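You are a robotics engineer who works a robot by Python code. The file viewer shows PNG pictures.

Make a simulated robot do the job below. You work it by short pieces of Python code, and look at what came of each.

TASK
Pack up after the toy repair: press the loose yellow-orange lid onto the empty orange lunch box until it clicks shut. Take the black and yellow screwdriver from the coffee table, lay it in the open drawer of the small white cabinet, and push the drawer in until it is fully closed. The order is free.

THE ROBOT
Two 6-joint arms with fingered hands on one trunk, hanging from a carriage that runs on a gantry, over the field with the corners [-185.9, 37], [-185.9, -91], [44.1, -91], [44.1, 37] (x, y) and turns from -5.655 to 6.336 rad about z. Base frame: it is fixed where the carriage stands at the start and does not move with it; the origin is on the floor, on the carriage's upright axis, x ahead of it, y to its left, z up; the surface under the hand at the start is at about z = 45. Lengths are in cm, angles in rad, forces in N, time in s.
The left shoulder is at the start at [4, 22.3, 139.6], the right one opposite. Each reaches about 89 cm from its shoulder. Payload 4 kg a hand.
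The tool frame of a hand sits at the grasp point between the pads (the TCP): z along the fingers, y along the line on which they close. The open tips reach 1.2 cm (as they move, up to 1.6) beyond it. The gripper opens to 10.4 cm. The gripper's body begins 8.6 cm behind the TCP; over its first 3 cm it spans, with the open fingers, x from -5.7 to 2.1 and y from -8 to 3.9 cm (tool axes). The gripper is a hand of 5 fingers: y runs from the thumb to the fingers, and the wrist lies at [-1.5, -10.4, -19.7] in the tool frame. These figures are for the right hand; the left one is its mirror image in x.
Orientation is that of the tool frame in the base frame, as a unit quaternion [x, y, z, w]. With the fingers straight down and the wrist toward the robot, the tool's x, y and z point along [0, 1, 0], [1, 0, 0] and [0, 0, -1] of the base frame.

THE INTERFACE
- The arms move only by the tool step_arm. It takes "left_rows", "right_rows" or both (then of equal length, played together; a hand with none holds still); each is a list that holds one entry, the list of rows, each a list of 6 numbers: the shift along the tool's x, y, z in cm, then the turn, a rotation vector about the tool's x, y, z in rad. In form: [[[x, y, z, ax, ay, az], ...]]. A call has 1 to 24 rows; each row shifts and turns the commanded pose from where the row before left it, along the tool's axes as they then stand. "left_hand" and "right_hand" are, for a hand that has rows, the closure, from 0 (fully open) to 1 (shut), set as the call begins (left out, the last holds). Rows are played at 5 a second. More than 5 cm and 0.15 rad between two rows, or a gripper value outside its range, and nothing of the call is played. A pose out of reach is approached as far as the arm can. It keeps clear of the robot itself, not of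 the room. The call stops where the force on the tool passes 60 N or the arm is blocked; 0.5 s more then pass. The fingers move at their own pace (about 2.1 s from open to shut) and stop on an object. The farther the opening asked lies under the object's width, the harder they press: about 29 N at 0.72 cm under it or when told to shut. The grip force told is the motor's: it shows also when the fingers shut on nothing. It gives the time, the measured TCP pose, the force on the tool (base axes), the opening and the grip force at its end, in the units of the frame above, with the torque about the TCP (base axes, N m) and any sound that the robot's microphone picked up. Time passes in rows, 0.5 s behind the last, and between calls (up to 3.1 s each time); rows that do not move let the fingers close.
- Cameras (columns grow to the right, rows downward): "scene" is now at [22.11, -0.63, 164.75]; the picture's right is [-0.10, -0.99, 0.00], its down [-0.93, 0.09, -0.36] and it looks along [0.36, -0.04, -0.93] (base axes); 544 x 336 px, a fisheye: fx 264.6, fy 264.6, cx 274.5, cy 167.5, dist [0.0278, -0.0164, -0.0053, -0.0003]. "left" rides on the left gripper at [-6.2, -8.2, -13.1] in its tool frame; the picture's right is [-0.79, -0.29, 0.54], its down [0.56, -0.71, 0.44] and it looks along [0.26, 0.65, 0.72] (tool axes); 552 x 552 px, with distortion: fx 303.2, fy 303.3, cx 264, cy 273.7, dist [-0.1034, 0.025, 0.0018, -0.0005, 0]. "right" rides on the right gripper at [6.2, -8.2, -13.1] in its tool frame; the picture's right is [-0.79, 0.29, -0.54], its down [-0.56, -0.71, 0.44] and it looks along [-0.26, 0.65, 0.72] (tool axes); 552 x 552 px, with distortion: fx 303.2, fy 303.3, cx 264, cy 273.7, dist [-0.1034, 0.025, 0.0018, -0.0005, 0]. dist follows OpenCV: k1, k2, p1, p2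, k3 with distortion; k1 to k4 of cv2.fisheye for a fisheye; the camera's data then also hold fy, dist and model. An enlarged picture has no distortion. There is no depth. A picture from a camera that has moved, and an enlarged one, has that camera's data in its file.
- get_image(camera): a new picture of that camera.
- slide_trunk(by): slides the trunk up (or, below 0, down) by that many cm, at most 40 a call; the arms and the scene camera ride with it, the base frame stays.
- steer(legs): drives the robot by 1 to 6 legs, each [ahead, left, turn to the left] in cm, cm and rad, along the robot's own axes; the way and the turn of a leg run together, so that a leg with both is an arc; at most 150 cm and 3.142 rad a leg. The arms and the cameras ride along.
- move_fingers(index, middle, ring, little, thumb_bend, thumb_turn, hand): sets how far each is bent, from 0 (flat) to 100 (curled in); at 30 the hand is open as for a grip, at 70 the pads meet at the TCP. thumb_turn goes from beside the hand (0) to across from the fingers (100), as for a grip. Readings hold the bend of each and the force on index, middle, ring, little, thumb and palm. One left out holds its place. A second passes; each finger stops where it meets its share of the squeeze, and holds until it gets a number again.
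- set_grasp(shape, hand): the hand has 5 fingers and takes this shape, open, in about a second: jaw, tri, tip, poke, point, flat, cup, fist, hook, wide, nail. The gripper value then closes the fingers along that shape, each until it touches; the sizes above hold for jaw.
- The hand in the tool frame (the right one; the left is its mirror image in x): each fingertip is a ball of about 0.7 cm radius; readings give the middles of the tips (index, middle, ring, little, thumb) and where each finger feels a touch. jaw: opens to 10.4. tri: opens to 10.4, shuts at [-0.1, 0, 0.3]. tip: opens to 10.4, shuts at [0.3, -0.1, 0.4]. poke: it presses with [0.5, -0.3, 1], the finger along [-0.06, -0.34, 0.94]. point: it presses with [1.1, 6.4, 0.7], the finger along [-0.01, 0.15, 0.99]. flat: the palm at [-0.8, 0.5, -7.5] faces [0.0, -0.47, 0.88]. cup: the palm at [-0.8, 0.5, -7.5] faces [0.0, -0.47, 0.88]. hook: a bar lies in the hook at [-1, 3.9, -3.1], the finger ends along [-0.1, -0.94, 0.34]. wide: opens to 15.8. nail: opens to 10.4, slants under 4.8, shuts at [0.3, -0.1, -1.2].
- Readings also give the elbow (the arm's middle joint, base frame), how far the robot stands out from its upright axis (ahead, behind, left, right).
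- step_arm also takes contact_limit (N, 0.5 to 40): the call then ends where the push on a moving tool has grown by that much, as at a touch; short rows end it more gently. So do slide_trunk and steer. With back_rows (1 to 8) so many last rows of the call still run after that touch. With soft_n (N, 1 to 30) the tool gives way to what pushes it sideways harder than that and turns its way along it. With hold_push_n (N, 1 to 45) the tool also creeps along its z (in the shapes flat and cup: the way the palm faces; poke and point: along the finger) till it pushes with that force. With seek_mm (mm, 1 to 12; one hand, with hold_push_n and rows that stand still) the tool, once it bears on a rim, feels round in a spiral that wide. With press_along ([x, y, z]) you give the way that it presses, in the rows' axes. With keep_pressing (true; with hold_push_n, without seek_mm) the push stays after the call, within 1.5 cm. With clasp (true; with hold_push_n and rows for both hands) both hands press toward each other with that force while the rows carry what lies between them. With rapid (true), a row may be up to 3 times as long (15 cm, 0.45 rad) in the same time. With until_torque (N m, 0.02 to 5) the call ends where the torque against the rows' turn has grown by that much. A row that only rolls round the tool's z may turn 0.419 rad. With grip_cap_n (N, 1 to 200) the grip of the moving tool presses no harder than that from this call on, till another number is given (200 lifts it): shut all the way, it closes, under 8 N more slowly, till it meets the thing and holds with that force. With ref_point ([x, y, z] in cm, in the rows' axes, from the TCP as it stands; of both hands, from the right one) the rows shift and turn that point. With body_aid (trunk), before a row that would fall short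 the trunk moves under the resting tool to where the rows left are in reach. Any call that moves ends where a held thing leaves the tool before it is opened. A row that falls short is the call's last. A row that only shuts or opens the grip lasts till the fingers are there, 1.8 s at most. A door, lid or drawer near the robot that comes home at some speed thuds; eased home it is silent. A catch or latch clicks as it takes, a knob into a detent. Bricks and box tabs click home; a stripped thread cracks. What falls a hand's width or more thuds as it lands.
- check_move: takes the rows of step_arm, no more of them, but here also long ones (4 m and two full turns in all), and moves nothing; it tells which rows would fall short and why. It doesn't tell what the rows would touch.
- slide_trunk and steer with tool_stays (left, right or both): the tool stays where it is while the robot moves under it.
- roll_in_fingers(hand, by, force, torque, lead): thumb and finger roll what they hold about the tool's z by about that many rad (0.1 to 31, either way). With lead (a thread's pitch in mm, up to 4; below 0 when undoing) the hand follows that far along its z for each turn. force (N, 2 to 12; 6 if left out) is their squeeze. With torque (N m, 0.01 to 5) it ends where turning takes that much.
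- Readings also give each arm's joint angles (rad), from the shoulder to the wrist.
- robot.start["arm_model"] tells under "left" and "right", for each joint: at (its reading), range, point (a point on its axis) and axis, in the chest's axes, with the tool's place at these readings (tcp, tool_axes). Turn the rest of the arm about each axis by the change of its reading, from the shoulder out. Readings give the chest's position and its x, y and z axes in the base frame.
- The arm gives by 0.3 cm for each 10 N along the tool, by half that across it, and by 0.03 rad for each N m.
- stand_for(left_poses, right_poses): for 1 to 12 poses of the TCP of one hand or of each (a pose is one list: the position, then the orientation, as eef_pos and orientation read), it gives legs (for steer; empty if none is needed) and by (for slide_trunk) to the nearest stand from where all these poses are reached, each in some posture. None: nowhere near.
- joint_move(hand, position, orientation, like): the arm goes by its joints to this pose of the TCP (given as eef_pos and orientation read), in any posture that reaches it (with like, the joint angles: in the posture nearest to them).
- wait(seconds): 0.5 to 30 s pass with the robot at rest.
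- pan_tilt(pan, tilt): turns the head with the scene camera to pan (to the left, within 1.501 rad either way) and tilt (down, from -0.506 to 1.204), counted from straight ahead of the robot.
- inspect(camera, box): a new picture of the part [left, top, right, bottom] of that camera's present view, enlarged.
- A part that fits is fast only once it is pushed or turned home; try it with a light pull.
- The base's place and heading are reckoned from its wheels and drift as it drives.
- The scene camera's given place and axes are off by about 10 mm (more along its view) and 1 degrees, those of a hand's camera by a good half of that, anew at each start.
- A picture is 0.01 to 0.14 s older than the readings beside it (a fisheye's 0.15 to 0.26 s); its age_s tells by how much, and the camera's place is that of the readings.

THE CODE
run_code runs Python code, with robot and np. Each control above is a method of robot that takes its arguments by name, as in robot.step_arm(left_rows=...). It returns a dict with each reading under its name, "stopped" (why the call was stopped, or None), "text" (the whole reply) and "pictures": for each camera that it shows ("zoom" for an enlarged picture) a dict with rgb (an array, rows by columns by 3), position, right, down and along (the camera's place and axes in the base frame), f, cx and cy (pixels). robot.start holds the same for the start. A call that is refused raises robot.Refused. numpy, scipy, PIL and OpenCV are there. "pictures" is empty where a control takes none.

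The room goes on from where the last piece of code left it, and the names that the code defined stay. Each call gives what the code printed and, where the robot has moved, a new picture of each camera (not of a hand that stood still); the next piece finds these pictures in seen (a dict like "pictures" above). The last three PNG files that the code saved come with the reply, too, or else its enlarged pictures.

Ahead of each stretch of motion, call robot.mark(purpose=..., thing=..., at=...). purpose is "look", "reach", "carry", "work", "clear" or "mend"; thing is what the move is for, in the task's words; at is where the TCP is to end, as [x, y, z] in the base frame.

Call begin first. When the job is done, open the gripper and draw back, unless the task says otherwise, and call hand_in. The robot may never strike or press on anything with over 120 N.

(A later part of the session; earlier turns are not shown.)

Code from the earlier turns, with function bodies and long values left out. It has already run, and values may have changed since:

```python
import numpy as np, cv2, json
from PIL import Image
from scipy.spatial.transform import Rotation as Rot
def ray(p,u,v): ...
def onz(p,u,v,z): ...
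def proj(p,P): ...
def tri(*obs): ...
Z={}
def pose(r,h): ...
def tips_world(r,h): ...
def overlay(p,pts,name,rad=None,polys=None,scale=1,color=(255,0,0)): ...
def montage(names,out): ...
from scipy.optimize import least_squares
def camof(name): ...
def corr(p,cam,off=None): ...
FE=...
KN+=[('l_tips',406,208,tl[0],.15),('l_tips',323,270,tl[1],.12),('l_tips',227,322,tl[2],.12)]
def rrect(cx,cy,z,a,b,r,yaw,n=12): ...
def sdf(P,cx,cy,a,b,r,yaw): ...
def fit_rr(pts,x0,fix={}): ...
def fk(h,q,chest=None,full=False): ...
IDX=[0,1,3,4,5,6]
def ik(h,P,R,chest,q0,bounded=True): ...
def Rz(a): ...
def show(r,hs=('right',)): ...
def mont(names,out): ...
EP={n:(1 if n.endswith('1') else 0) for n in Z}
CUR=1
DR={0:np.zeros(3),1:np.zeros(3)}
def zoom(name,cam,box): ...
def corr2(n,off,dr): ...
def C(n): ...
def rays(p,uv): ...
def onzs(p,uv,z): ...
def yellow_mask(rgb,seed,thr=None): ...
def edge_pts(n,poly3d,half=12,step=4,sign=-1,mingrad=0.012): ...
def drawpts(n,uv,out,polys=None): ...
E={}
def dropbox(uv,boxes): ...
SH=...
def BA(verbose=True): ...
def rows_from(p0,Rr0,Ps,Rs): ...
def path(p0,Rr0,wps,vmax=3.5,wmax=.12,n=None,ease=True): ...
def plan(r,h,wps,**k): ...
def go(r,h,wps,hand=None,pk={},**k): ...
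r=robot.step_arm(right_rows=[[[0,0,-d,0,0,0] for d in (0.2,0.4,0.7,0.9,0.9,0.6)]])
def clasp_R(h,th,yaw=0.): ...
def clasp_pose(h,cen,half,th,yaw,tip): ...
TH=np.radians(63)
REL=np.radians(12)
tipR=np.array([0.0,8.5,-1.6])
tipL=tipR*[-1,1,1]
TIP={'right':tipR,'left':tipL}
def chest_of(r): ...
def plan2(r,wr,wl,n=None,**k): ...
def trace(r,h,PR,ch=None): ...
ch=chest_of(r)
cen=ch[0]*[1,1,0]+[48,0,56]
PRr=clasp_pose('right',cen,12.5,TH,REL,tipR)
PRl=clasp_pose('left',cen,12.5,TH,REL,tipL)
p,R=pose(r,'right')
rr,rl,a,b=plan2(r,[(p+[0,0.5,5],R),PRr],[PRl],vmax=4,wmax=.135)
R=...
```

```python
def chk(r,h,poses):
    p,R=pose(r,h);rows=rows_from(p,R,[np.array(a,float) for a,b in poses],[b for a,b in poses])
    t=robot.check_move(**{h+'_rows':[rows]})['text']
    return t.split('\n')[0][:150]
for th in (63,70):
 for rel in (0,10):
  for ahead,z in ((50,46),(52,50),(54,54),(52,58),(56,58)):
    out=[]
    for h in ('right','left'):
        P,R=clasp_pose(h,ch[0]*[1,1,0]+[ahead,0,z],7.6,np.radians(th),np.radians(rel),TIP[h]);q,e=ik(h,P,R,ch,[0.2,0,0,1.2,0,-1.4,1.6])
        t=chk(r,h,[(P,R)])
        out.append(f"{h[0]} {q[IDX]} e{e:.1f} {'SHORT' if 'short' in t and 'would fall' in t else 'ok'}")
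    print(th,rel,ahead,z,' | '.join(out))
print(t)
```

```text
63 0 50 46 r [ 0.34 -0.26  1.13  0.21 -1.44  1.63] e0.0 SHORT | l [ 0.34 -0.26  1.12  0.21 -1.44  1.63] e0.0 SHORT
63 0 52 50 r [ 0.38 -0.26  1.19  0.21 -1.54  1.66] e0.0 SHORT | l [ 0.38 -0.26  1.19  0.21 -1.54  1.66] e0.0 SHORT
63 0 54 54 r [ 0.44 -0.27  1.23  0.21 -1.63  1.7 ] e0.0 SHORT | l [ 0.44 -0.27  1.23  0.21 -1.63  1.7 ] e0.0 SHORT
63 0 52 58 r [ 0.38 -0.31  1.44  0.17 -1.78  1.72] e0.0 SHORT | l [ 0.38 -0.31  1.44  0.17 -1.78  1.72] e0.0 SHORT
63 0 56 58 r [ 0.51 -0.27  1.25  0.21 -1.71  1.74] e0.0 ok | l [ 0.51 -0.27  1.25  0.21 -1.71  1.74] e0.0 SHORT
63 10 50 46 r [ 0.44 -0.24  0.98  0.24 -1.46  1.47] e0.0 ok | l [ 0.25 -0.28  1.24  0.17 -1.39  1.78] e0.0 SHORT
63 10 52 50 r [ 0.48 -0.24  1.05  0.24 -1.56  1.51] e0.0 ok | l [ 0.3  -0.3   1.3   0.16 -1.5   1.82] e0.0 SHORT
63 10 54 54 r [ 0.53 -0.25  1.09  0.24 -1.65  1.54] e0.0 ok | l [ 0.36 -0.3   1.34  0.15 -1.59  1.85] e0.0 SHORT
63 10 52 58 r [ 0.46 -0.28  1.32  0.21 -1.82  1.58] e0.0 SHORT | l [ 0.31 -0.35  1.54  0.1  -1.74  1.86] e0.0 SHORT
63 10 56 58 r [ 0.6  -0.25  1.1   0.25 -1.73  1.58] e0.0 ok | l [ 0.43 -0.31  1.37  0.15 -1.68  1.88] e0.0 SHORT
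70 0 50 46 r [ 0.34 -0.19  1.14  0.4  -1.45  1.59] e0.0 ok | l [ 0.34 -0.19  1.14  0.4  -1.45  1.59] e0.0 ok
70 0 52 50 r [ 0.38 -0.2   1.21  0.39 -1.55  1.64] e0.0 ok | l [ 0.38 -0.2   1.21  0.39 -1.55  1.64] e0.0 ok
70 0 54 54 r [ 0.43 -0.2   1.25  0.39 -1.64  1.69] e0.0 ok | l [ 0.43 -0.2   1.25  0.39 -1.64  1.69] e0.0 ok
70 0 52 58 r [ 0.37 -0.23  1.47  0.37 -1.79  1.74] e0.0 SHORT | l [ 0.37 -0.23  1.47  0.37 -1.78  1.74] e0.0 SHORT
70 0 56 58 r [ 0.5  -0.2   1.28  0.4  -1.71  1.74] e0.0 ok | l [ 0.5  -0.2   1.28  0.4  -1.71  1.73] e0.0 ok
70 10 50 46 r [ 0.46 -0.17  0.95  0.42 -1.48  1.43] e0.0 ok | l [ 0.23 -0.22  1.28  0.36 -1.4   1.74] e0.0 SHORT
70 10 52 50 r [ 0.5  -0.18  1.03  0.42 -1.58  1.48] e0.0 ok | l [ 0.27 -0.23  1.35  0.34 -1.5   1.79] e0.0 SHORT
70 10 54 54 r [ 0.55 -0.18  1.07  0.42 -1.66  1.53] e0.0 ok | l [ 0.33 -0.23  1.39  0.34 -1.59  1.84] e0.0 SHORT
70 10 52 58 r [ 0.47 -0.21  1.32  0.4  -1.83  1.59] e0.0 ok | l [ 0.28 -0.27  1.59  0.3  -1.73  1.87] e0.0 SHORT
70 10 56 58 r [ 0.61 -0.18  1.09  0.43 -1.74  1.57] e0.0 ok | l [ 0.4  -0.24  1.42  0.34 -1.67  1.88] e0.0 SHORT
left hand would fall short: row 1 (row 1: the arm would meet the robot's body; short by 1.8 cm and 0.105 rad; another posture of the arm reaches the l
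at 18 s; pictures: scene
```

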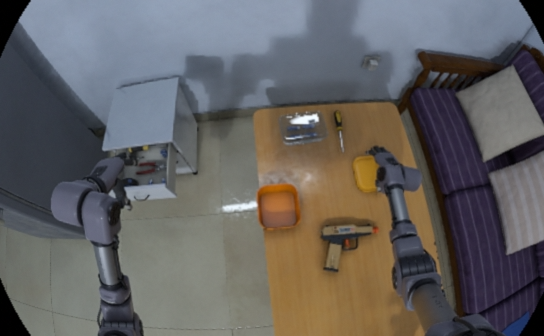

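```python
tipR=np.array([0.2,8.55,-1.64]);tipL=tipR*[-1,1,1];TIP={'right':tipR,'left':tipL}
for th,rel in ((76,9),(80,9)):
  for ahead,lat,z,half in ((56,0,51,7.6),(56,-3,51,7.6),(56,3,51,7.6),(52,0,51,7.6),(59,0,51,7.6),(56,0,57,12),(56,0,48,7.6)):
    out=[]
    for h in ('right','left'):
        P,R=clasp_pose(h,ch[0]*[1,1,0]+[ahead,lat,z],half,np.radians(th),np.radians(rel),TIP[h]);q,e=ik(h,P,R,ch,[0.2,0,0,1.2,0,-1.4,1.6])
        t=chk(r,h,[(P,R)])
        out.append(f"{h[0]} {q[IDX]} e{e:.1f} {'SHORT' if 'would fall' in t else 'ok'}")
    print(th,rel,(ahead,lat,z,half),' | '.join(out))
```

```text
76 9 (56, 0, 51, 7.6) r [ 0.67 -0.11  0.74  0.59 -1.5   1.42] e0.0 ok | l [ 0.39 -0.15  1.2   0.53 -1.46  1.75] e0.0 ok
76 9 (56, -3, 51, 7.6) r [ 0.67 -0.06  0.76  0.63 -1.53  1.39] e0.0 ok | l [ 0.4  -0.21  1.18  0.47 -1.43  1.76] e0.0 ok
76 9 (56, 3, 51, 7.6) r [ 0.69 -0.16  0.71  0.56 -1.47  1.44] e0.0 ok | l [ 0.39 -0.09  1.22  0.59 -1.48  1.74] e0.0 ok
76 9 (52, 0, 51, 7.6) r [ 0.48 -0.13  1.07  0.57 -1.62  1.49] e0.0 ok | l [ 0.26 -0.17  1.39  0.5  -1.52  1.77] e0.0 ok
76 9 (59, 0, 51, 7.6) r [ 0.92 -0.1   0.3   0.63 -1.32  1.31] e0.7 SHORT | l [ 0.51 -0.14  1.03  0.55 -1.4   1.73] e0.0 ok
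76 9 (56, 0, 57, 12) r [ 0.63 -0.04  1.02  0.65 -1.72  1.52] e0.0 ok | l [ 0.35 -0.07  1.47  0.61 -1.66  1.85] e0.0 ok
76 9 (56, 0, 48, 7.6) r [ 0.85 -0.1   0.3   0.64 -1.28  1.26] e0.0 ok | l [ 0.42 -0.14  1.07  0.55 -1.37  1.7 ] e0.0 ok
80 9 (56, 0, 51, 7.6) r [ 0.71 -0.08  0.66  0.69 -1.49  1.37] e0.0 ok | l [ 0.39 -0.11  1.2   0.64 -1.45  1.73] e0.0 ok
80 9 (56, -3, 51, 7.6) r [ 0.71 -0.03  0.66  0.72 -1.52  1.34] e0.0 ok | l [ 0.39 -0.17  1.18  0.58 -1.42  1.74] e0.0 ok
80 9 (56, 3, 51, 7.6) r [ 0.72 -0.13  0.64  0.66 -1.45  1.39] e0.0 ok | l [ 0.39 -0.05  1.21  0.7  -1.47  1.72] e0.0 ok
80 9 (52, 0, 51, 7.6) r [ 0.5  -0.09  1.03  0.67 -1.62  1.46] e0.0 ok | l [ 0.25 -0.13  1.39  0.62 -1.5   1.75] e0.0 ok
80 9 (59, 0, 51, 7.6) r [ 0.9  -0.08  0.31  0.71 -1.34  1.27] e1.2 SHORT | l [ 0.5  -0.1   1.02  0.66 -1.39  1.69] e0.0 ok
80 9 (56, 0, 57, 12) r [ 0.65 -0.01  0.98  0.74 -1.71  1.5 ] e0.0 ok | l [ 0.34 -0.02  1.46  0.72 -1.64  1.85] e0.0 ok
80 9 (56, 0, 48, 7.6) r [ 0.84 -0.07  0.31  0.72 -1.31  1.23] e0.6 SHORT | l [ 0.42 -0.1   1.06  0.66 -1.36  1.66] e0.0 ok
at 18 s; pictures: scene
```

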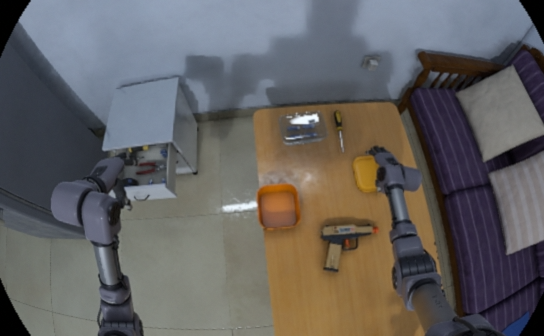

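```python
TH=np.radians(78);REL=np.radians(10);PIT=np.radians(4);AH=52.
def clasp_R(h,th,yaw=0.):
    c,s=np.cos(th),np.sin(th)
    M=np.array([[1,0,0],[0,-c,-s],[0,s,-c]]).T if h=='right' else np.array([[-1,0,0],[0,c,-s],[0,-s,-c]]).T
    return Rz(yaw)*Rot.from_euler('y',PIT)*Rot.from_matrix(M)
def leg_to(r,x,y,yaw):
    c,a=chest_of(r);th=yaw-a;d=Rz(-a).apply([x-c[0],y-c[1],0])[:2]
    if abs(th)>1e-4:
        V=np.array([[np.sin(th),-(1-np.cos(th))],[1-np.cos(th),np.sin(th)]])/th;d=np.linalg.solve(V,d)
    return [float(d[0]),float(d[1]),float(th)]
ch=chest_of(r);cen=ch[0]*[1,1,0]+[AH,0,56]
PRr=clasp_pose('right',cen,11,TH,REL,tipR);PRl=clasp_pose('left',cen,11,TH,REL,tipL)
p,R=pose(r,'right')
rr,rl,a,b=plan2(r,[(p+[0,0.5,5],R),PRr],[PRl],vmax=4,wmax=.135)
t=robot.check_move(right_rows=[rr],left_rows=[rl])['text'];print(len(rr),t)
assert 'would fall' not in t
robot.mark(purpose='mend',thing='yellow-orange lid',at=[float(v) for v in clasp_pose('right',[58.55,-31.8,56],11,TH,0,tipR)[0]])
r=robot.set_grasp(shape='wide',hand='left')
r=robot.step_arm(right_rows=[rr],left_rows=[rl],right_hand=0,left_hand=0,grip_cap_n=200);show(r,('right','left'))
print(PRr[0],PRr[1].as_quat(),PRl[0],PRl[1].as_quat())
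print(tips_world(r,'right'));print(tips_world(r,'left'))
```

```text
18 every row is in reach
left fingertips at the last pose, as now bent (base frame): [[57.6, 19.4, 58.2], [55.6, 19.0, 58.2], [53.5, 19.0, 58.4], [50.9, 20.2, 59.4], [57.8, 17.1, 69.7]]
right fingertips at the last pose, as now bent (base frame): [[60.9, 1.6, 57.1], [58.7, 1.0, 56.9], [56.5, 0.2, 57.0], [54.4, -1.8, 58.2], [60.1, 4.6, 70.8]]
stopped: None t 22.7 base [6.36, 11.34, 0.0] chest [6.08, 10.92, 110.03]
right pos [59.86, 3.44, 63.84] q [0.778, 0.046, -0.083, -0.622] F [0.1, 0.0, 0.4] T [-0.01, -0.03, 0.04] w 15.49 gf 0.1
  tips [[1.43, 8.49, -1.72], [-0.97, 8.64, -1.59], [-3.39, 8.51, -2.0], [-6.01, 7.86, -3.97], [-0.05, -8.42, -1.42]] ff [0.0, 0.1, 0.0, 0.0, 0.0, 0.1] bend [11.0, 14.0, 10.0, 0.0, 0.0, 96.0]
  joints [0.562, -0.052, 0.0, 1.101, 0.665, -1.794, 1.56]
left pos [57.23, 18.22, 63.84] q [-0.091, 0.771, -0.63, 0.026] F [0.7, 0.1, 0.0] T [0.02, -0.01, -0.01] w 15.69 gf 0.0
  tips [[-1.43, 8.43, -1.72], [1.07, 8.67, -1.56], [3.36, 8.49, -1.96], [6.05, 7.79, -4.05], [-0.02, -8.51, -1.42]] ff [0.1, 0.0, 0.0, 0.0, 0.0, 0.0] bend [12.0, 14.0, 11.0, 0.0, 0.0, 96.0]
  joints [0.267, -0.072, 0.0, 1.548, 0.653, -1.695, 1.915]
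[59.79  3.52 64.02] [ 0.78  0.05 -0.08 -0.62] [57.14 18.52 64.02] [-0.09  0.77 -0.63  0.03]
[[61.32  0.15 55.83]
 [58.93 -0.18 55.83]
 [56.63 -0.97 56.22]
 [54.45 -3.17 57.46]
 [60.34  3.95 72.35]]
[[57.46 21.73 55.86]
 [55.01 21.19 55.78]
 [52.71 21.14 56.21]
 [49.82 22.57 57.52]
 [57.95 17.98 72.43]]
at 23 s; pictures: scene, right, left
```

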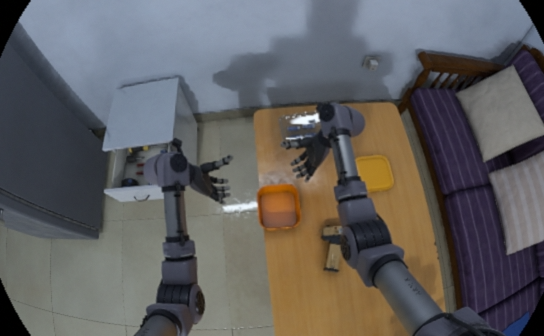

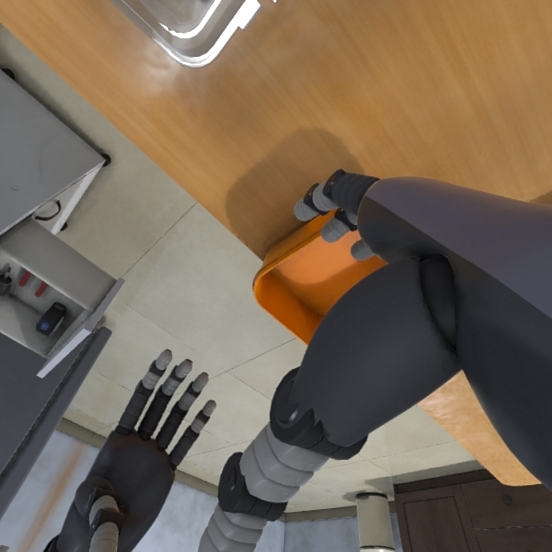

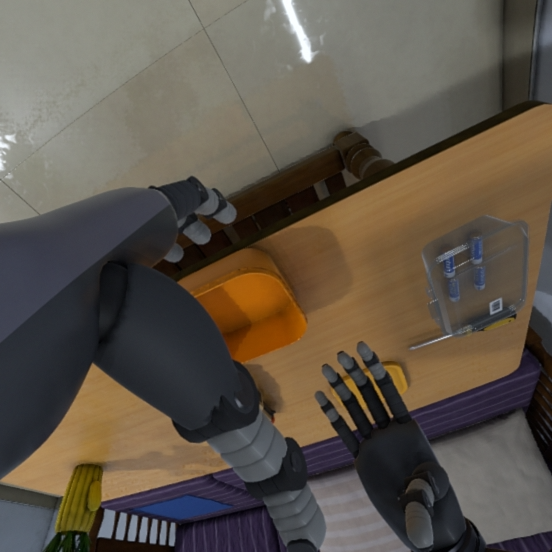

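```python
S6=r
for c in ('scene','right','left'): Z[c[0]+'_full6']=seen[c];EP[c[0]+'_full6']=CUR
zoom('l_vase6','left',[20,442,130,552])
zoom('l_box6','left',[180,230,320,370])
zoom('r_box6','right',[240,200,400,360])
zoom('r_dr6','right',[0,195,140,385])
zoom('r_lh6','right',[125,335,235,445])
zoom('l_rh6','left',[300,325,410,435])
zoom('s_dr6','scene',[98,135,178,215])
B_=SH['box']['x']
overlay(C('l_box6'),None,'/tmp/w/a.png',polys=[rrect(*B_[:7])]);overlay(C('r_box6'),None,'/tmp/w/b.png',polys=[rrect(*B_[:7])])
overlay(C('r_lh6'),tips_world(r,'left'),'/tmp/w/c.png',.7);overlay(C('l_rh6'),tips_world(r,'right'),'/tmp/w/d.png',.7)
montage(['/tmp/w/a.png','/tmp/w/b.png'],'m1.png');montage(['/tmp/w/c.png','/tmp/w/d.png'],'m2.png')
mont(['l_vase6','r_dr6','s_dr6'],'m3.png')
print('vase foot',onz(C('l_full6'),90,468,45), 'ray top',ray(C('l_full6'),72,530))
for z in (70,80,90,100): print(z,onz(C('s_full0'),355,333,z))
```

```text
vase foot [-15.29 -27.29  45.  ] ray top (array([62.31, 30.29, 74.34]), array([-0.79, -0.58, -0.16]))
70 [ -5.21 -26.96  70.  ]
80 [ -2.31 -24.18  80.  ]
90 [  0.58 -21.39  90.  ]
100 [  3.48 -18.6  100.  ]
at 23 s; pictures: m1.png, m2.png, m3.png
```

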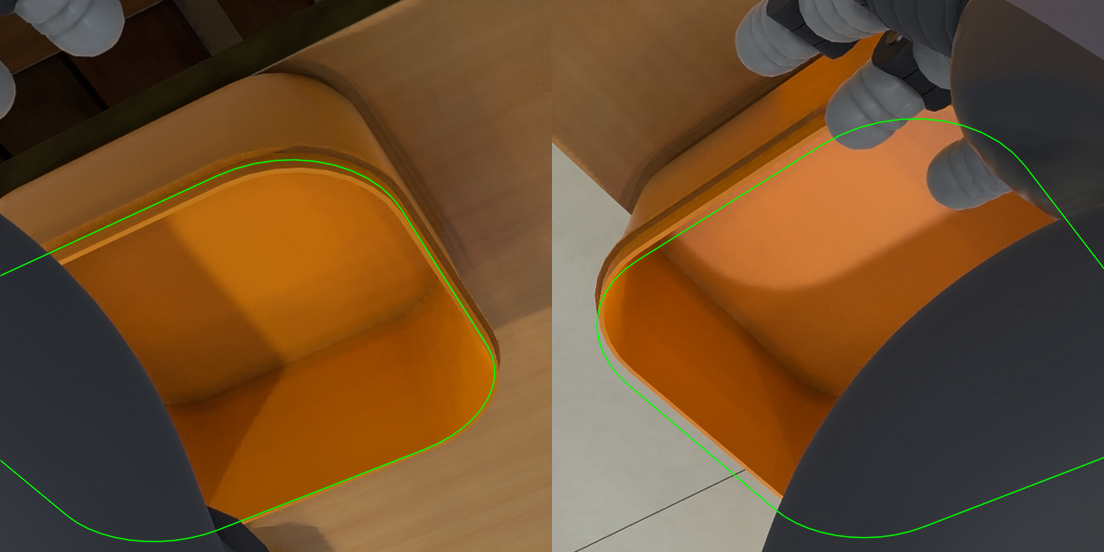

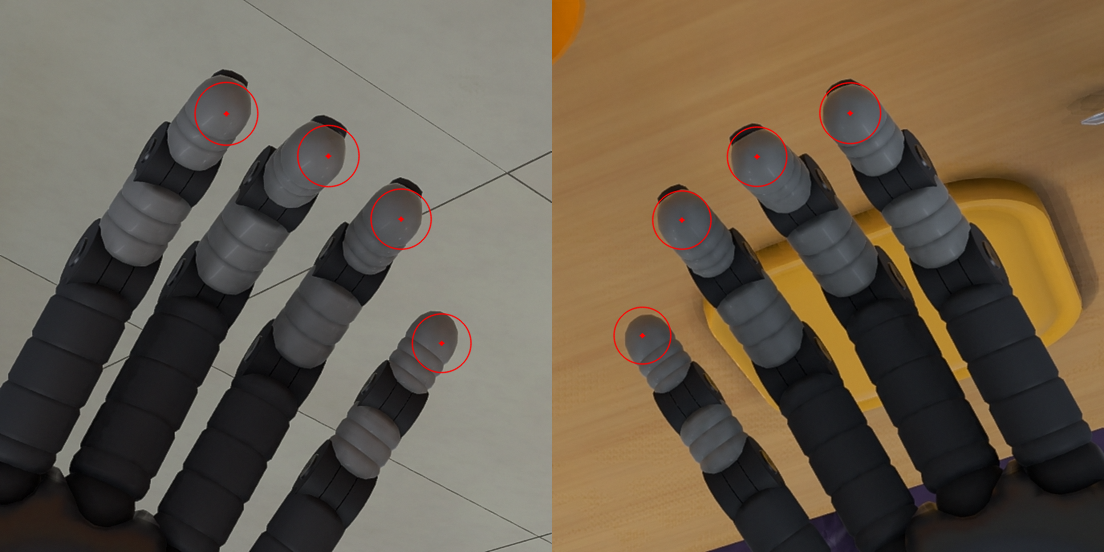

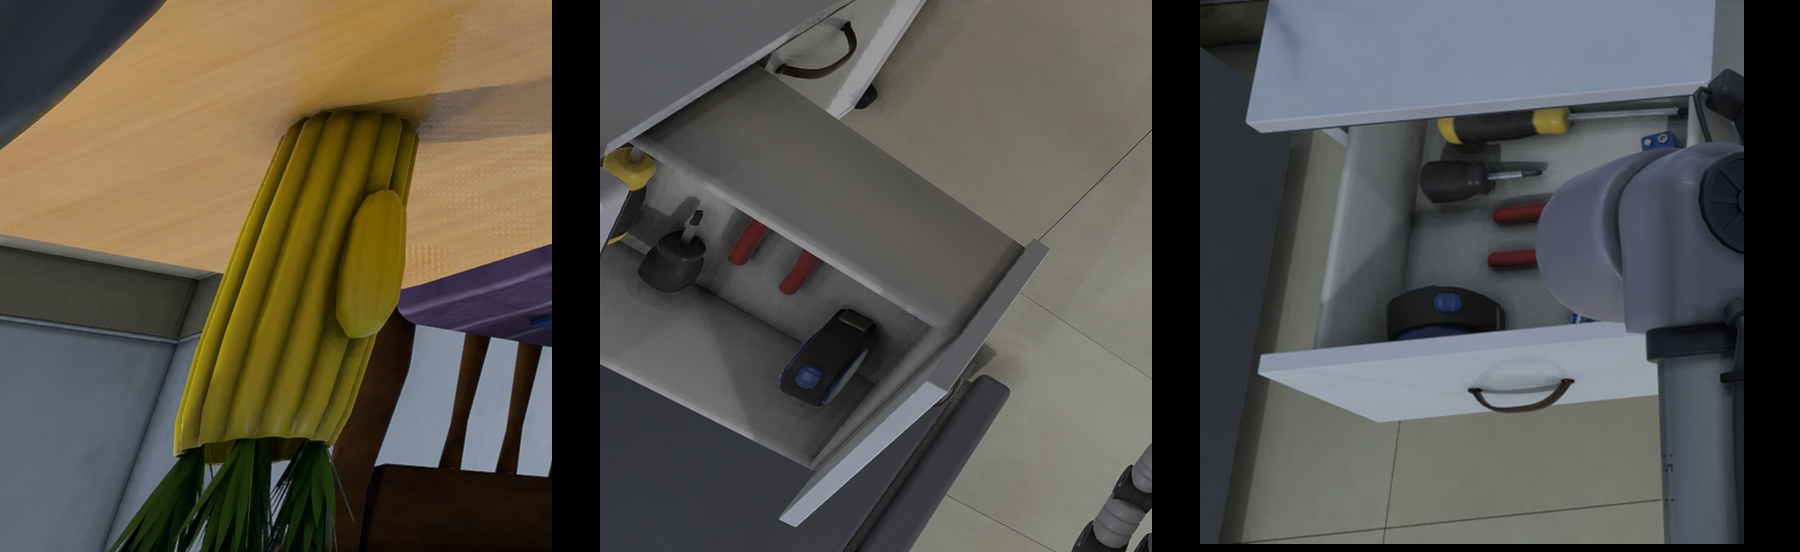

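```python
robot.mark(purpose='look',thing='way to the yellow-orange lid',at=[float(v) for v in r['right_eef_pos']])
r=robot.pan_tilt(pan=-1.2,tilt=1.2);print(r['head pan, tilt'],r['stands out'])
g=robot.get_image(camera='scene')['pictures']['scene'];Z['s_full7']=g;EP['s_full7']=CUR
overlay(C('s_full7'),[[-17,-28,z] for z in (45,60,70,80,90)],'m1.png',scale=2)
```

```text
[-1.201, 1.201] [64.8, 9.4, 29.4, 29.7]
at 24 s; pictures: scene, m1.png
```

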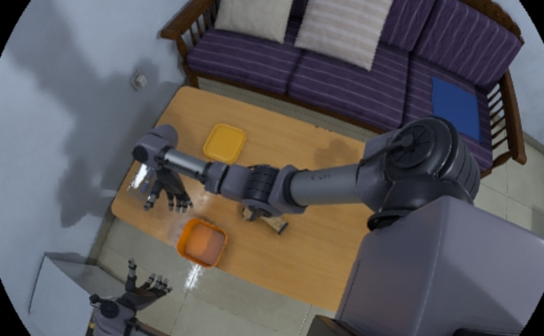

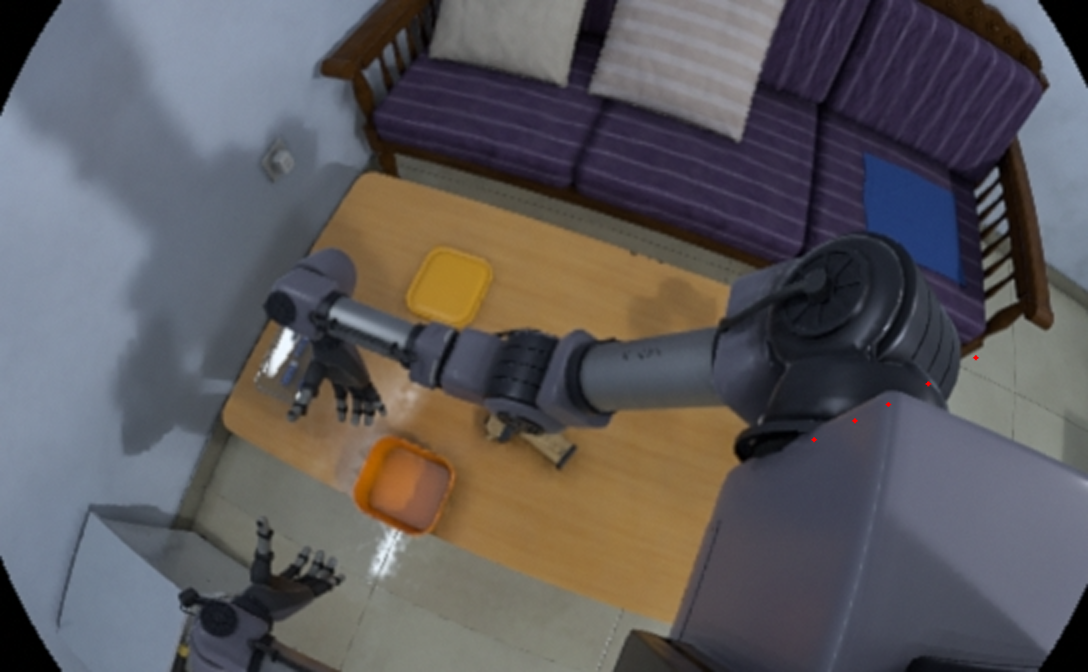

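```python
zoom('l_box6b','left',[240,255,320,335])
zoom('r_box6b','right',[245,240,325,320])
for n,o in (('l_box6','a'),('r_box6','b'),('l_box6b','c'),('r_box6b','d')):
    Image.fromarray(cv2.resize(Z[n]['rgb'],None,fx=1.5,fy=1.5,interpolation=cv2.INTER_CUBIC)).save(f'/tmp/w/{o}.png')
mont(['l_box6','r_box6'],'m1.png');mont(['l_box6b','r_box6b'],'m2.png');mont(['r_box','l_box2'],'m3.png')
```

```text
at 24 s; pictures: m1.png, m2.png, m3.png
```

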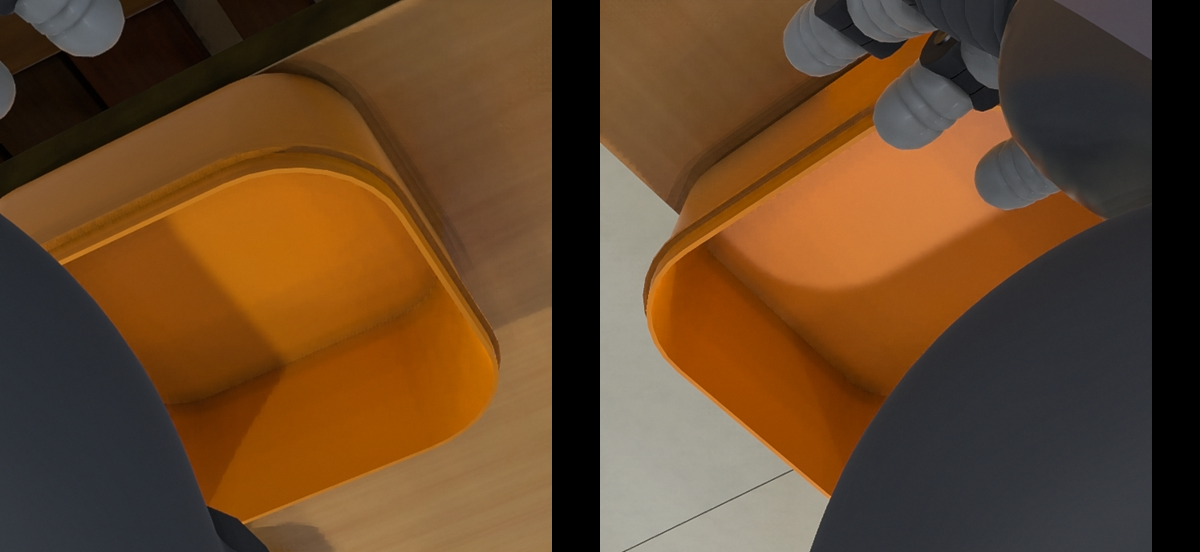

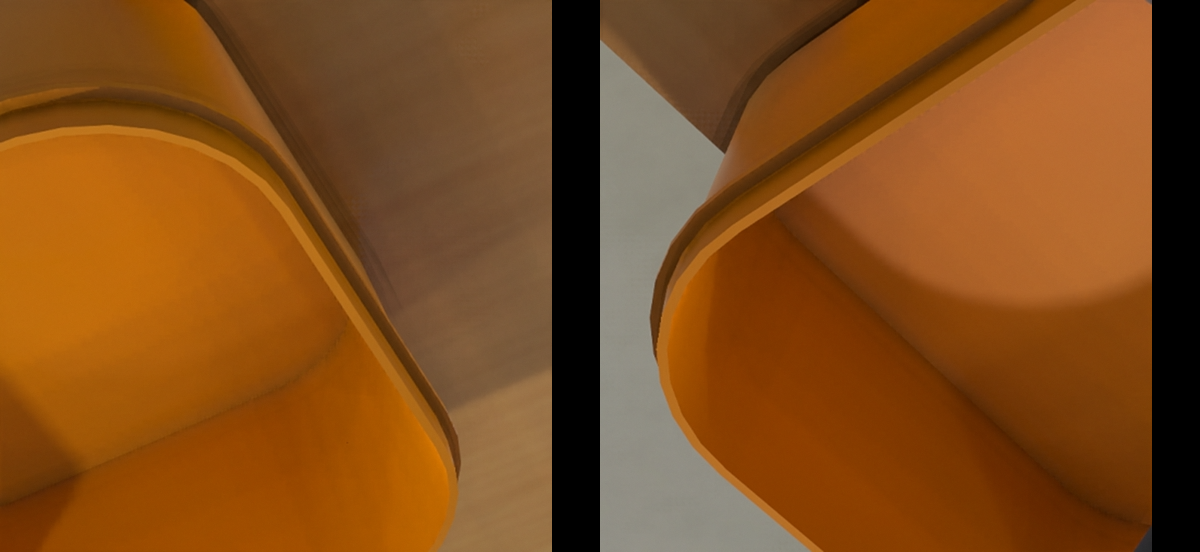

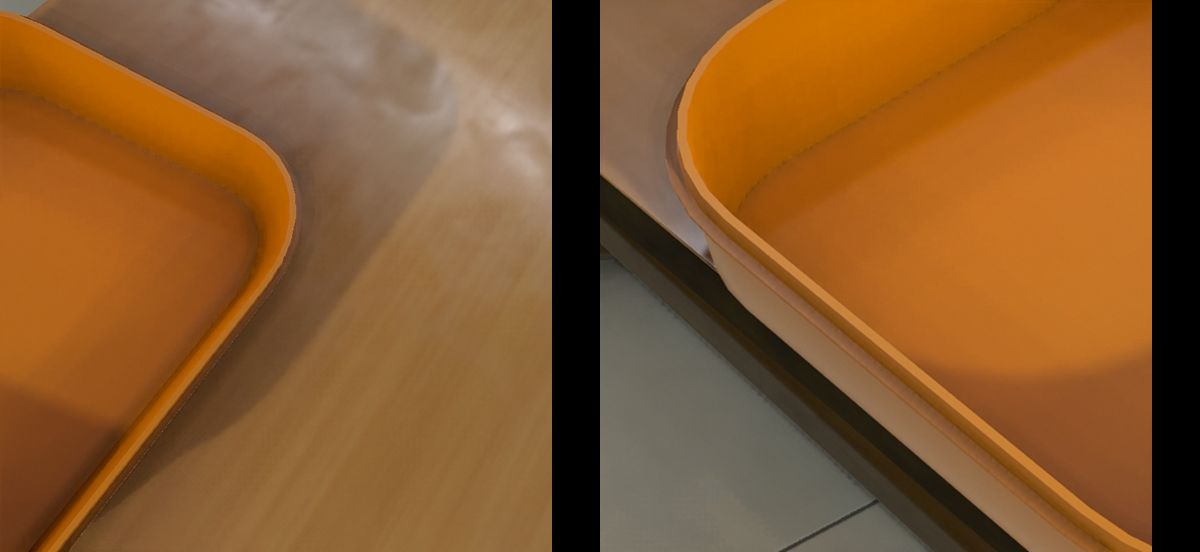

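```python
A=lambda x:np.array(x,float)
SH['box']['obs']={
'l_box6':A([(60,260),(120,231),(180,203),(230,179),(265,169),(300,168),(340,175),(375,192),(398,212),(430,262),(460,312),(485,348),(497,375),(491,400),(470,424),(440,443),(380,468),(310,495),(248,522)]),
'r_box6':A([(270,124),(210,163),(150,202),(100,235),(70,258),(53,285),(47,312),(52,340),(68,364),(110,399),(170,448),(228,496)]),
'r_box':A([(20,15),(60,35),(130,71),(200,107),(260,140),(290,175),(296,215),(281,258)]),
'l_box2':A([(165,0),(125,35),(92,72),(78,120),(80,160),(100,203),(160,262),(250,338),(350,420),(450,505),(500,540)]),
'l_box':A([(551,77),(500,96),(450,125),(400,155),(350,186),(305,217)]),
's_box2':A([(150,120),(190,110),(260,104),(330,97),(380,106),(410,131),(111,200),(115,280),(122,370),(200,451),(280,445),(360,438),(432,230),(440,310)])}
tr=tips_world(S6,'right');tl=tips_world(S6,'left')
KN+=[('r_lh6',224,106,tl[0],.15),('r_lh6',319,151,tl[1],.15),('r_lh6',396,213,tl[2],.15),('r_lh6',436,335,tl[3],.15)]
KN+=[('l_rh6',297,110,tr[0],.15),('l_rh6',205,155,tr[1],.15),('l_rh6',132,217,tr[2],.15),('l_rh6',95,338,tr[3],.15)]
FE['dr_tr']+=[('r_dr6',326,382)];FE['dr_tl']+=[('r_dr6',180,518),('s_dr6',61,355)];FE['dr_br']+=[('r_dr6',449,246)]
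FE['cab_fl']=[('s_dr6',47,121),('s_dr1',46,176),('s_dr',52,143)]
FE['cab_fr']+=[('s_dr6',511,84),('r_dr6',4,150)]
FE['dr_bl']=[('s_dr6',181,421),('s_dr',168,411)]
FE['tape_btn']=[('s_dr6',247,302),('r_dr6',210,377),('s_dr',229,304)]
FE['plier_end1']=[('s_dr6',296,216),('r_dr6',137,258),('l_dr1',150,312),('s_dr',272,221)]
FE['plier_end2']=[('s_dr6',292,261),('r_dr6',187,287),('l_dr1',166,361),('s_dr',268,263)]
SH['lid']['szb']=0.15
PT=BA()
B_=SH['box']['x']
for n,o in (('l_box6b','a'),('r_box6b','b'),('s_box2','c')): overlay(C(n),None,f'/tmp/w/{o}.png',polys=[rrect(*B_[:7])])
montage(['/tmp/w/a.png','/tmp/w/b.png','/tmp/w/c.png'],'m1.png')
# where the lid lies now
L_=SH['lid']['x'].copy();L_[0]-=.4
E['r_lid5']=edge_pts('r_lid5',rrect(*L_[:7]),half=16)
uv=dropbox(E['r_lid5'],[(225,440,330,552),(385,0,552,400)])
s=least_squares(lambda x:np.minimum(sdf(onzs(C('r_lid5'),uv,L_[2]),x[0],x[1],*L_[3:6],x[2]),sdf(onzs(C('r_lid5'),uv,L_[2]-L_[7]),x[0],x[1],*L_[3:6],x[2])),[L_[0],L_[1],0],loss='soft_l1',f_scale=.05)
print('lid now',s.x[:2],np.degrees(s.x[2]));LIDNOW=s.x.copy()
drawpts('r_lid5',uv,'m2.png',[rrect(s.x[0],s.x[1],*L_[2:6],s.x[2])])
```

```text
scene [ 0.2  -0.52 -0.29] [0.85 0.62 0.18] sd [0.17 0.16 0.14] [0.08 0.08 0.06]
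right [-0.25  0.01  0.96] [ 0.22  0.17 -0.09] sd [0.05 0.06 0.09] [0.08 0.06 0.06]
left [ 0.14 -0.2   0.01] [-0.08 -0.19  0.66] sd [0.07 0.07 0.09] [0.09 0.1  0.07]
drift 0 [0.09 0.01] 0.04
lid [ 58.94 -32.1   46.15  14.36  15.57   3.94  -0.     0.97] yaw deg -0.05 sd [0.06 0.05 0.11 0.05 0.06 0.07 0.   0.11]
box [49.06  5.7  50.58 14.99 13.88  3.73 -0.01 -0.  ] yaw deg -0.53 sd [0.06 0.05 0.04 0.1  0.06 0.08 0.   0.01]
barcode [ 79.65 -10.62  51.08] [0.07 0.05 0.09]
hole [ 84.98 -23.01  47.64] [0.1  0.05 0.11]
plus1 [ 80.32 -12.04  46.43] [0.08 0.05 0.1 ]
plus2 [ 76.64 -12.33  46.63] [0.14 0.11 0.19]
plus3 [75.67 -6.32 46.29] [0.14 0.1  0.19]
collar [ 78.09 -22.47  46.24] [0.11 0.05 0.13]
cab_br [115.7   45.22  44.49] [0.33 0.2  0.24]
cab_fr [83.31 45.98 42.16] [0.13 0.14 0.19]
screw1 [110.35  46.39  27.1 ] [0.42 0.28 0.39]
skirt_top [117.99  32.7    7.63] [0.64 0.26 0.71]
skirt_bot [117.75  32.53  -0.08] [0.32 0.19 0.29]
pliers [76.77 55.41 30.58] [0.38 0.28 0.69]
caster_f [83.59 47.07  1.67] [0.57 0.26 1.18]
dr_br [62.01 48.04 28.61] [0.09 0.11 0.19]
sdtip [ 67.78 -21.69  46.25] [0.09 0.05 0.14]
dr_tr [63.28 48.05 43.17] [0.08 0.09 0.12]
dr_tl [63.25 76.74 43.13] [0.12 0.22 0.18]
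9v [82.57 52.96 34.29] [0.36 0.21 0.54]
cab_fl [81.7  79.85 44.5 ] [0.65 0.84 1.21]
dr_bl [62.17 76.8  28.24] [1.45 2.86 4.74]
tape_btn [68.57 67.86 36.45] [0.13 0.23 0.21]
plier_end1 [78.25 67.82 30.9 ] [0.13 0.2  0.21]
plier_end2 [74.25 67.79 30.91] [0.12 0.19 0.21]
rms 0.4260727339893771 [('cab_fr:l_cab', 5.1), ('cab_fr:l_cab', 4.3), ('cab_fr:s_dr', -2.3), ('cab_fr:l_dr1', 4.8), ('cab_fr:s_dr1', -2.3), ('cab_fr:s_dr6', -3.8)]
lid now [ 58.56 -32.08] -0.004077890831723502
at 24 s; pictures: c.png, m1.png, m2.png
```

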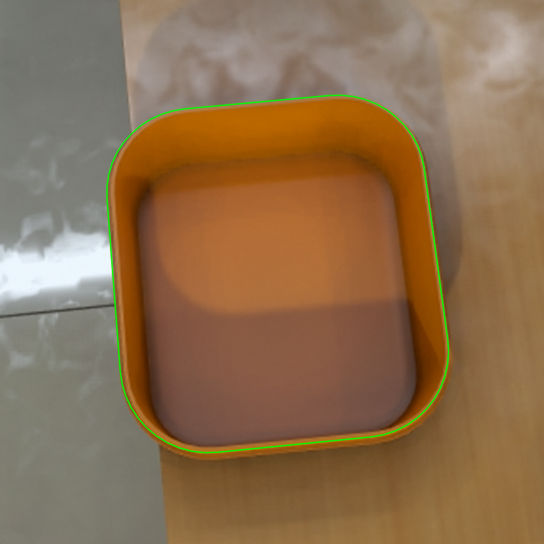

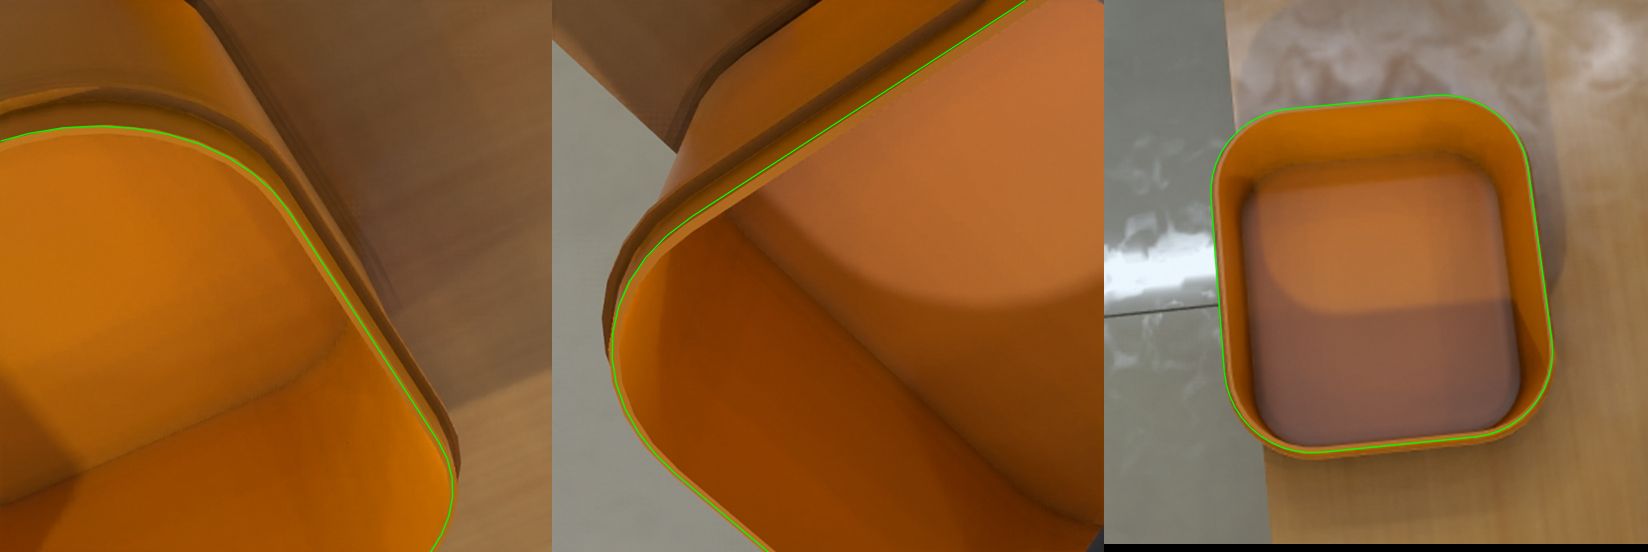

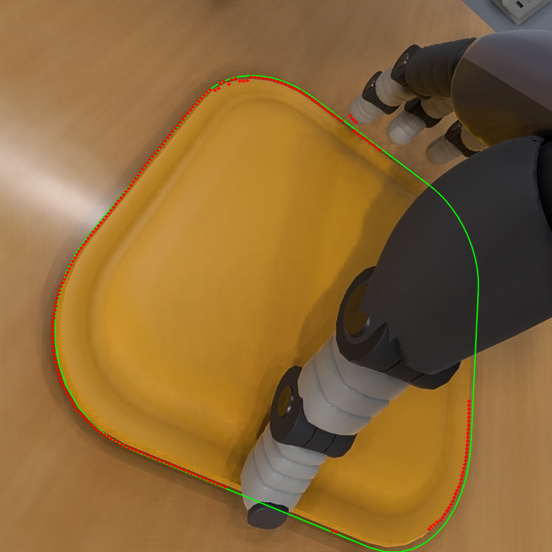

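```python
FE['cab_fr']=[o for o in FE['cab_fr'] if o[0]!='r_dr6']
PT=BA(False)
LC=np.array([58.56,-32.05])
stand=LC-AH*np.array([np.cos(-REL),np.sin(-REL)])
leg=leg_to(r,stand[0],stand[1],-REL);print(stand,leg)
robot.mark(purpose='reach',thing='yellow-orange lid',at=[float(v) for v in clasp_pose('right',[58.56,-32.05,49.6],11,TH,0,tipR)[0]])
r=robot.pan_tilt(pan=0,tilt=1.2)
r=robot.steer(legs=[leg]);show(r,())
r=robot.slide_trunk(by=-6.2);show(r,('right','left'))
print(tips_world(r,'right'));print(tips_world(r,'left'))
```

```text
[  7.35 -23.02] [4.2261304352211395, -33.753761822360296, -0.17473292519676628]
stopped: None t 28.9 base [7.22, -23.94, -0.17] chest [7.44, -23.92, 110.04]
stopped: None t 30.3 base [7.22, -23.96, -0.17] chest [7.54, -23.96, 103.96]
right pos [59.3, -40.52, 57.75] q [0.778, -0.019, -0.03, -0.628] F [0.2, -1.2, -0.8] T [0.0, 0.01, 0.03] w 15.49 gf 0.1
  tips [[1.43, 8.49, -1.72], [-0.97, 8.64, -1.59], [-3.39, 8.51, -2.0], [-6.01, 7.86, -3.97], [-0.05, -8.42, -1.42]] ff [0.0, 0.1, 0.1, 0.0, 0.1, 0.1] bend [11.0, 14.0, 10.0, 0.0, 0.0, 96.0]
  joints [0.562, -0.051, 0.0, 1.094, 0.668, -1.789, 1.555]
left pos [59.17, -25.21, 57.69] q [-0.025, 0.777, -0.629, -0.027] F [0.4, 0.1, 0.5] T [-0.02, 0.01, -0.01] w 15.69 gf 0.0
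  tips [[-1.43, 8.43, -1.72], [1.07, 8.67, -1.56], [3.36, 8.49, -1.96], [6.05, 7.79, -4.05], [-0.02, -8.51, -1.42]] ff [0.0, 0.0, 0.1, 0.1, 0.0, 0.0] bend [12.0, 14.0, 11.0, 0.0, 0.0, 96.0]
  joints [0.267, -0.072, 0.0, 1.545, 0.651, -1.691, 1.909]
[[ 60.2  -43.98  49.73]
 [ 57.79 -43.91  49.73]
 [ 55.39 -44.3   50.11]
 [ 52.87 -46.11  51.34]
 [ 59.85 -40.13  66.26]]
[[ 60.   -21.77  49.72]
 [ 57.49 -21.89  49.64]
 [ 55.22 -21.54  50.06]
 [ 52.61 -19.66  51.38]
 [ 59.82 -25.59  66.28]]
at 30 s; pictures: scene, right, left
```

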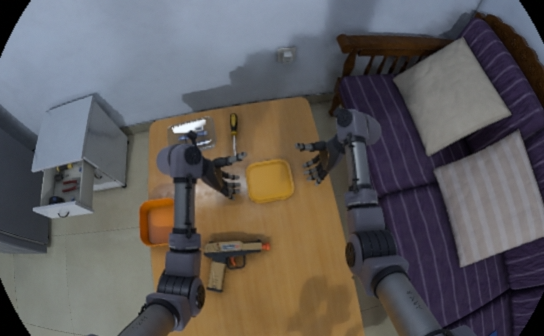

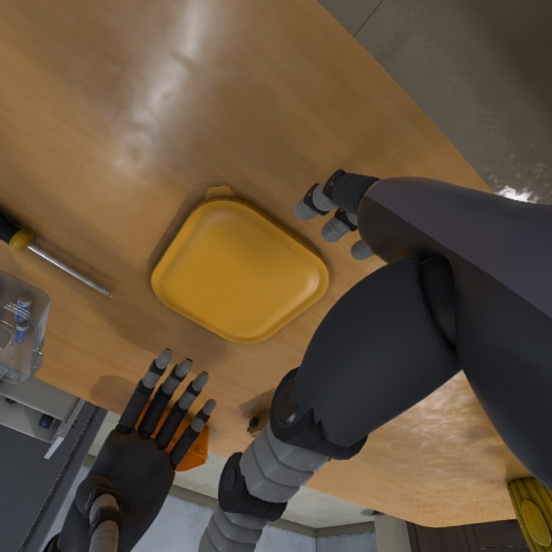

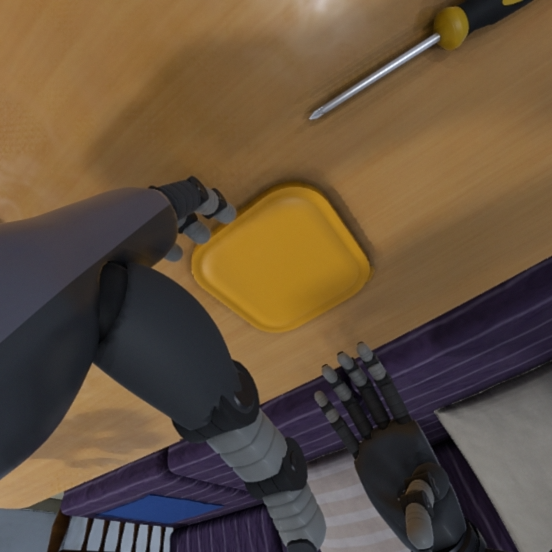

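```python
S8=r
def new_epoch():
    global CUR
    CUR=max(DR)+1;DR[CUR]=np.zeros(3)
new_epoch()
zoom('r_lid8','right',[142,170,342,370])
zoom('l_lid8','left',[182,160,382,360])
zoom('s_lid8','scene',[238,148,304,214])
zoom('l_sd8','left',[300,0,552,130]);zoom('r_sd8','right',[0,195,125,320]);zoom('s_sd8','scene',[190,100,255,165])
L_=SH['lid']['x'].copy();L_[:2]=LC;L_[6]=0
for n,o in (('r_lid8','a'),('l_lid8','b'),('s_lid8','c')):
    E[n]=edge_pts(n,rrect(*L_[:7]),half=22);drawpts(n,E[n],f'/tmp/w/{o}.png',[rrect(*L_[:7])])
montage(['/tmp/w/a.png','/tmp/w/b.png','/tmp/w/c.png'],'m1.png')
mont(['r_lid8','l_lid8','s_lid8'],'m2.png');mont(['l_sd8','r_sd8','s_sd8'],'m3.png')
```

```text
at 30 s; pictures: m1.png, m2.png, m3.png
```

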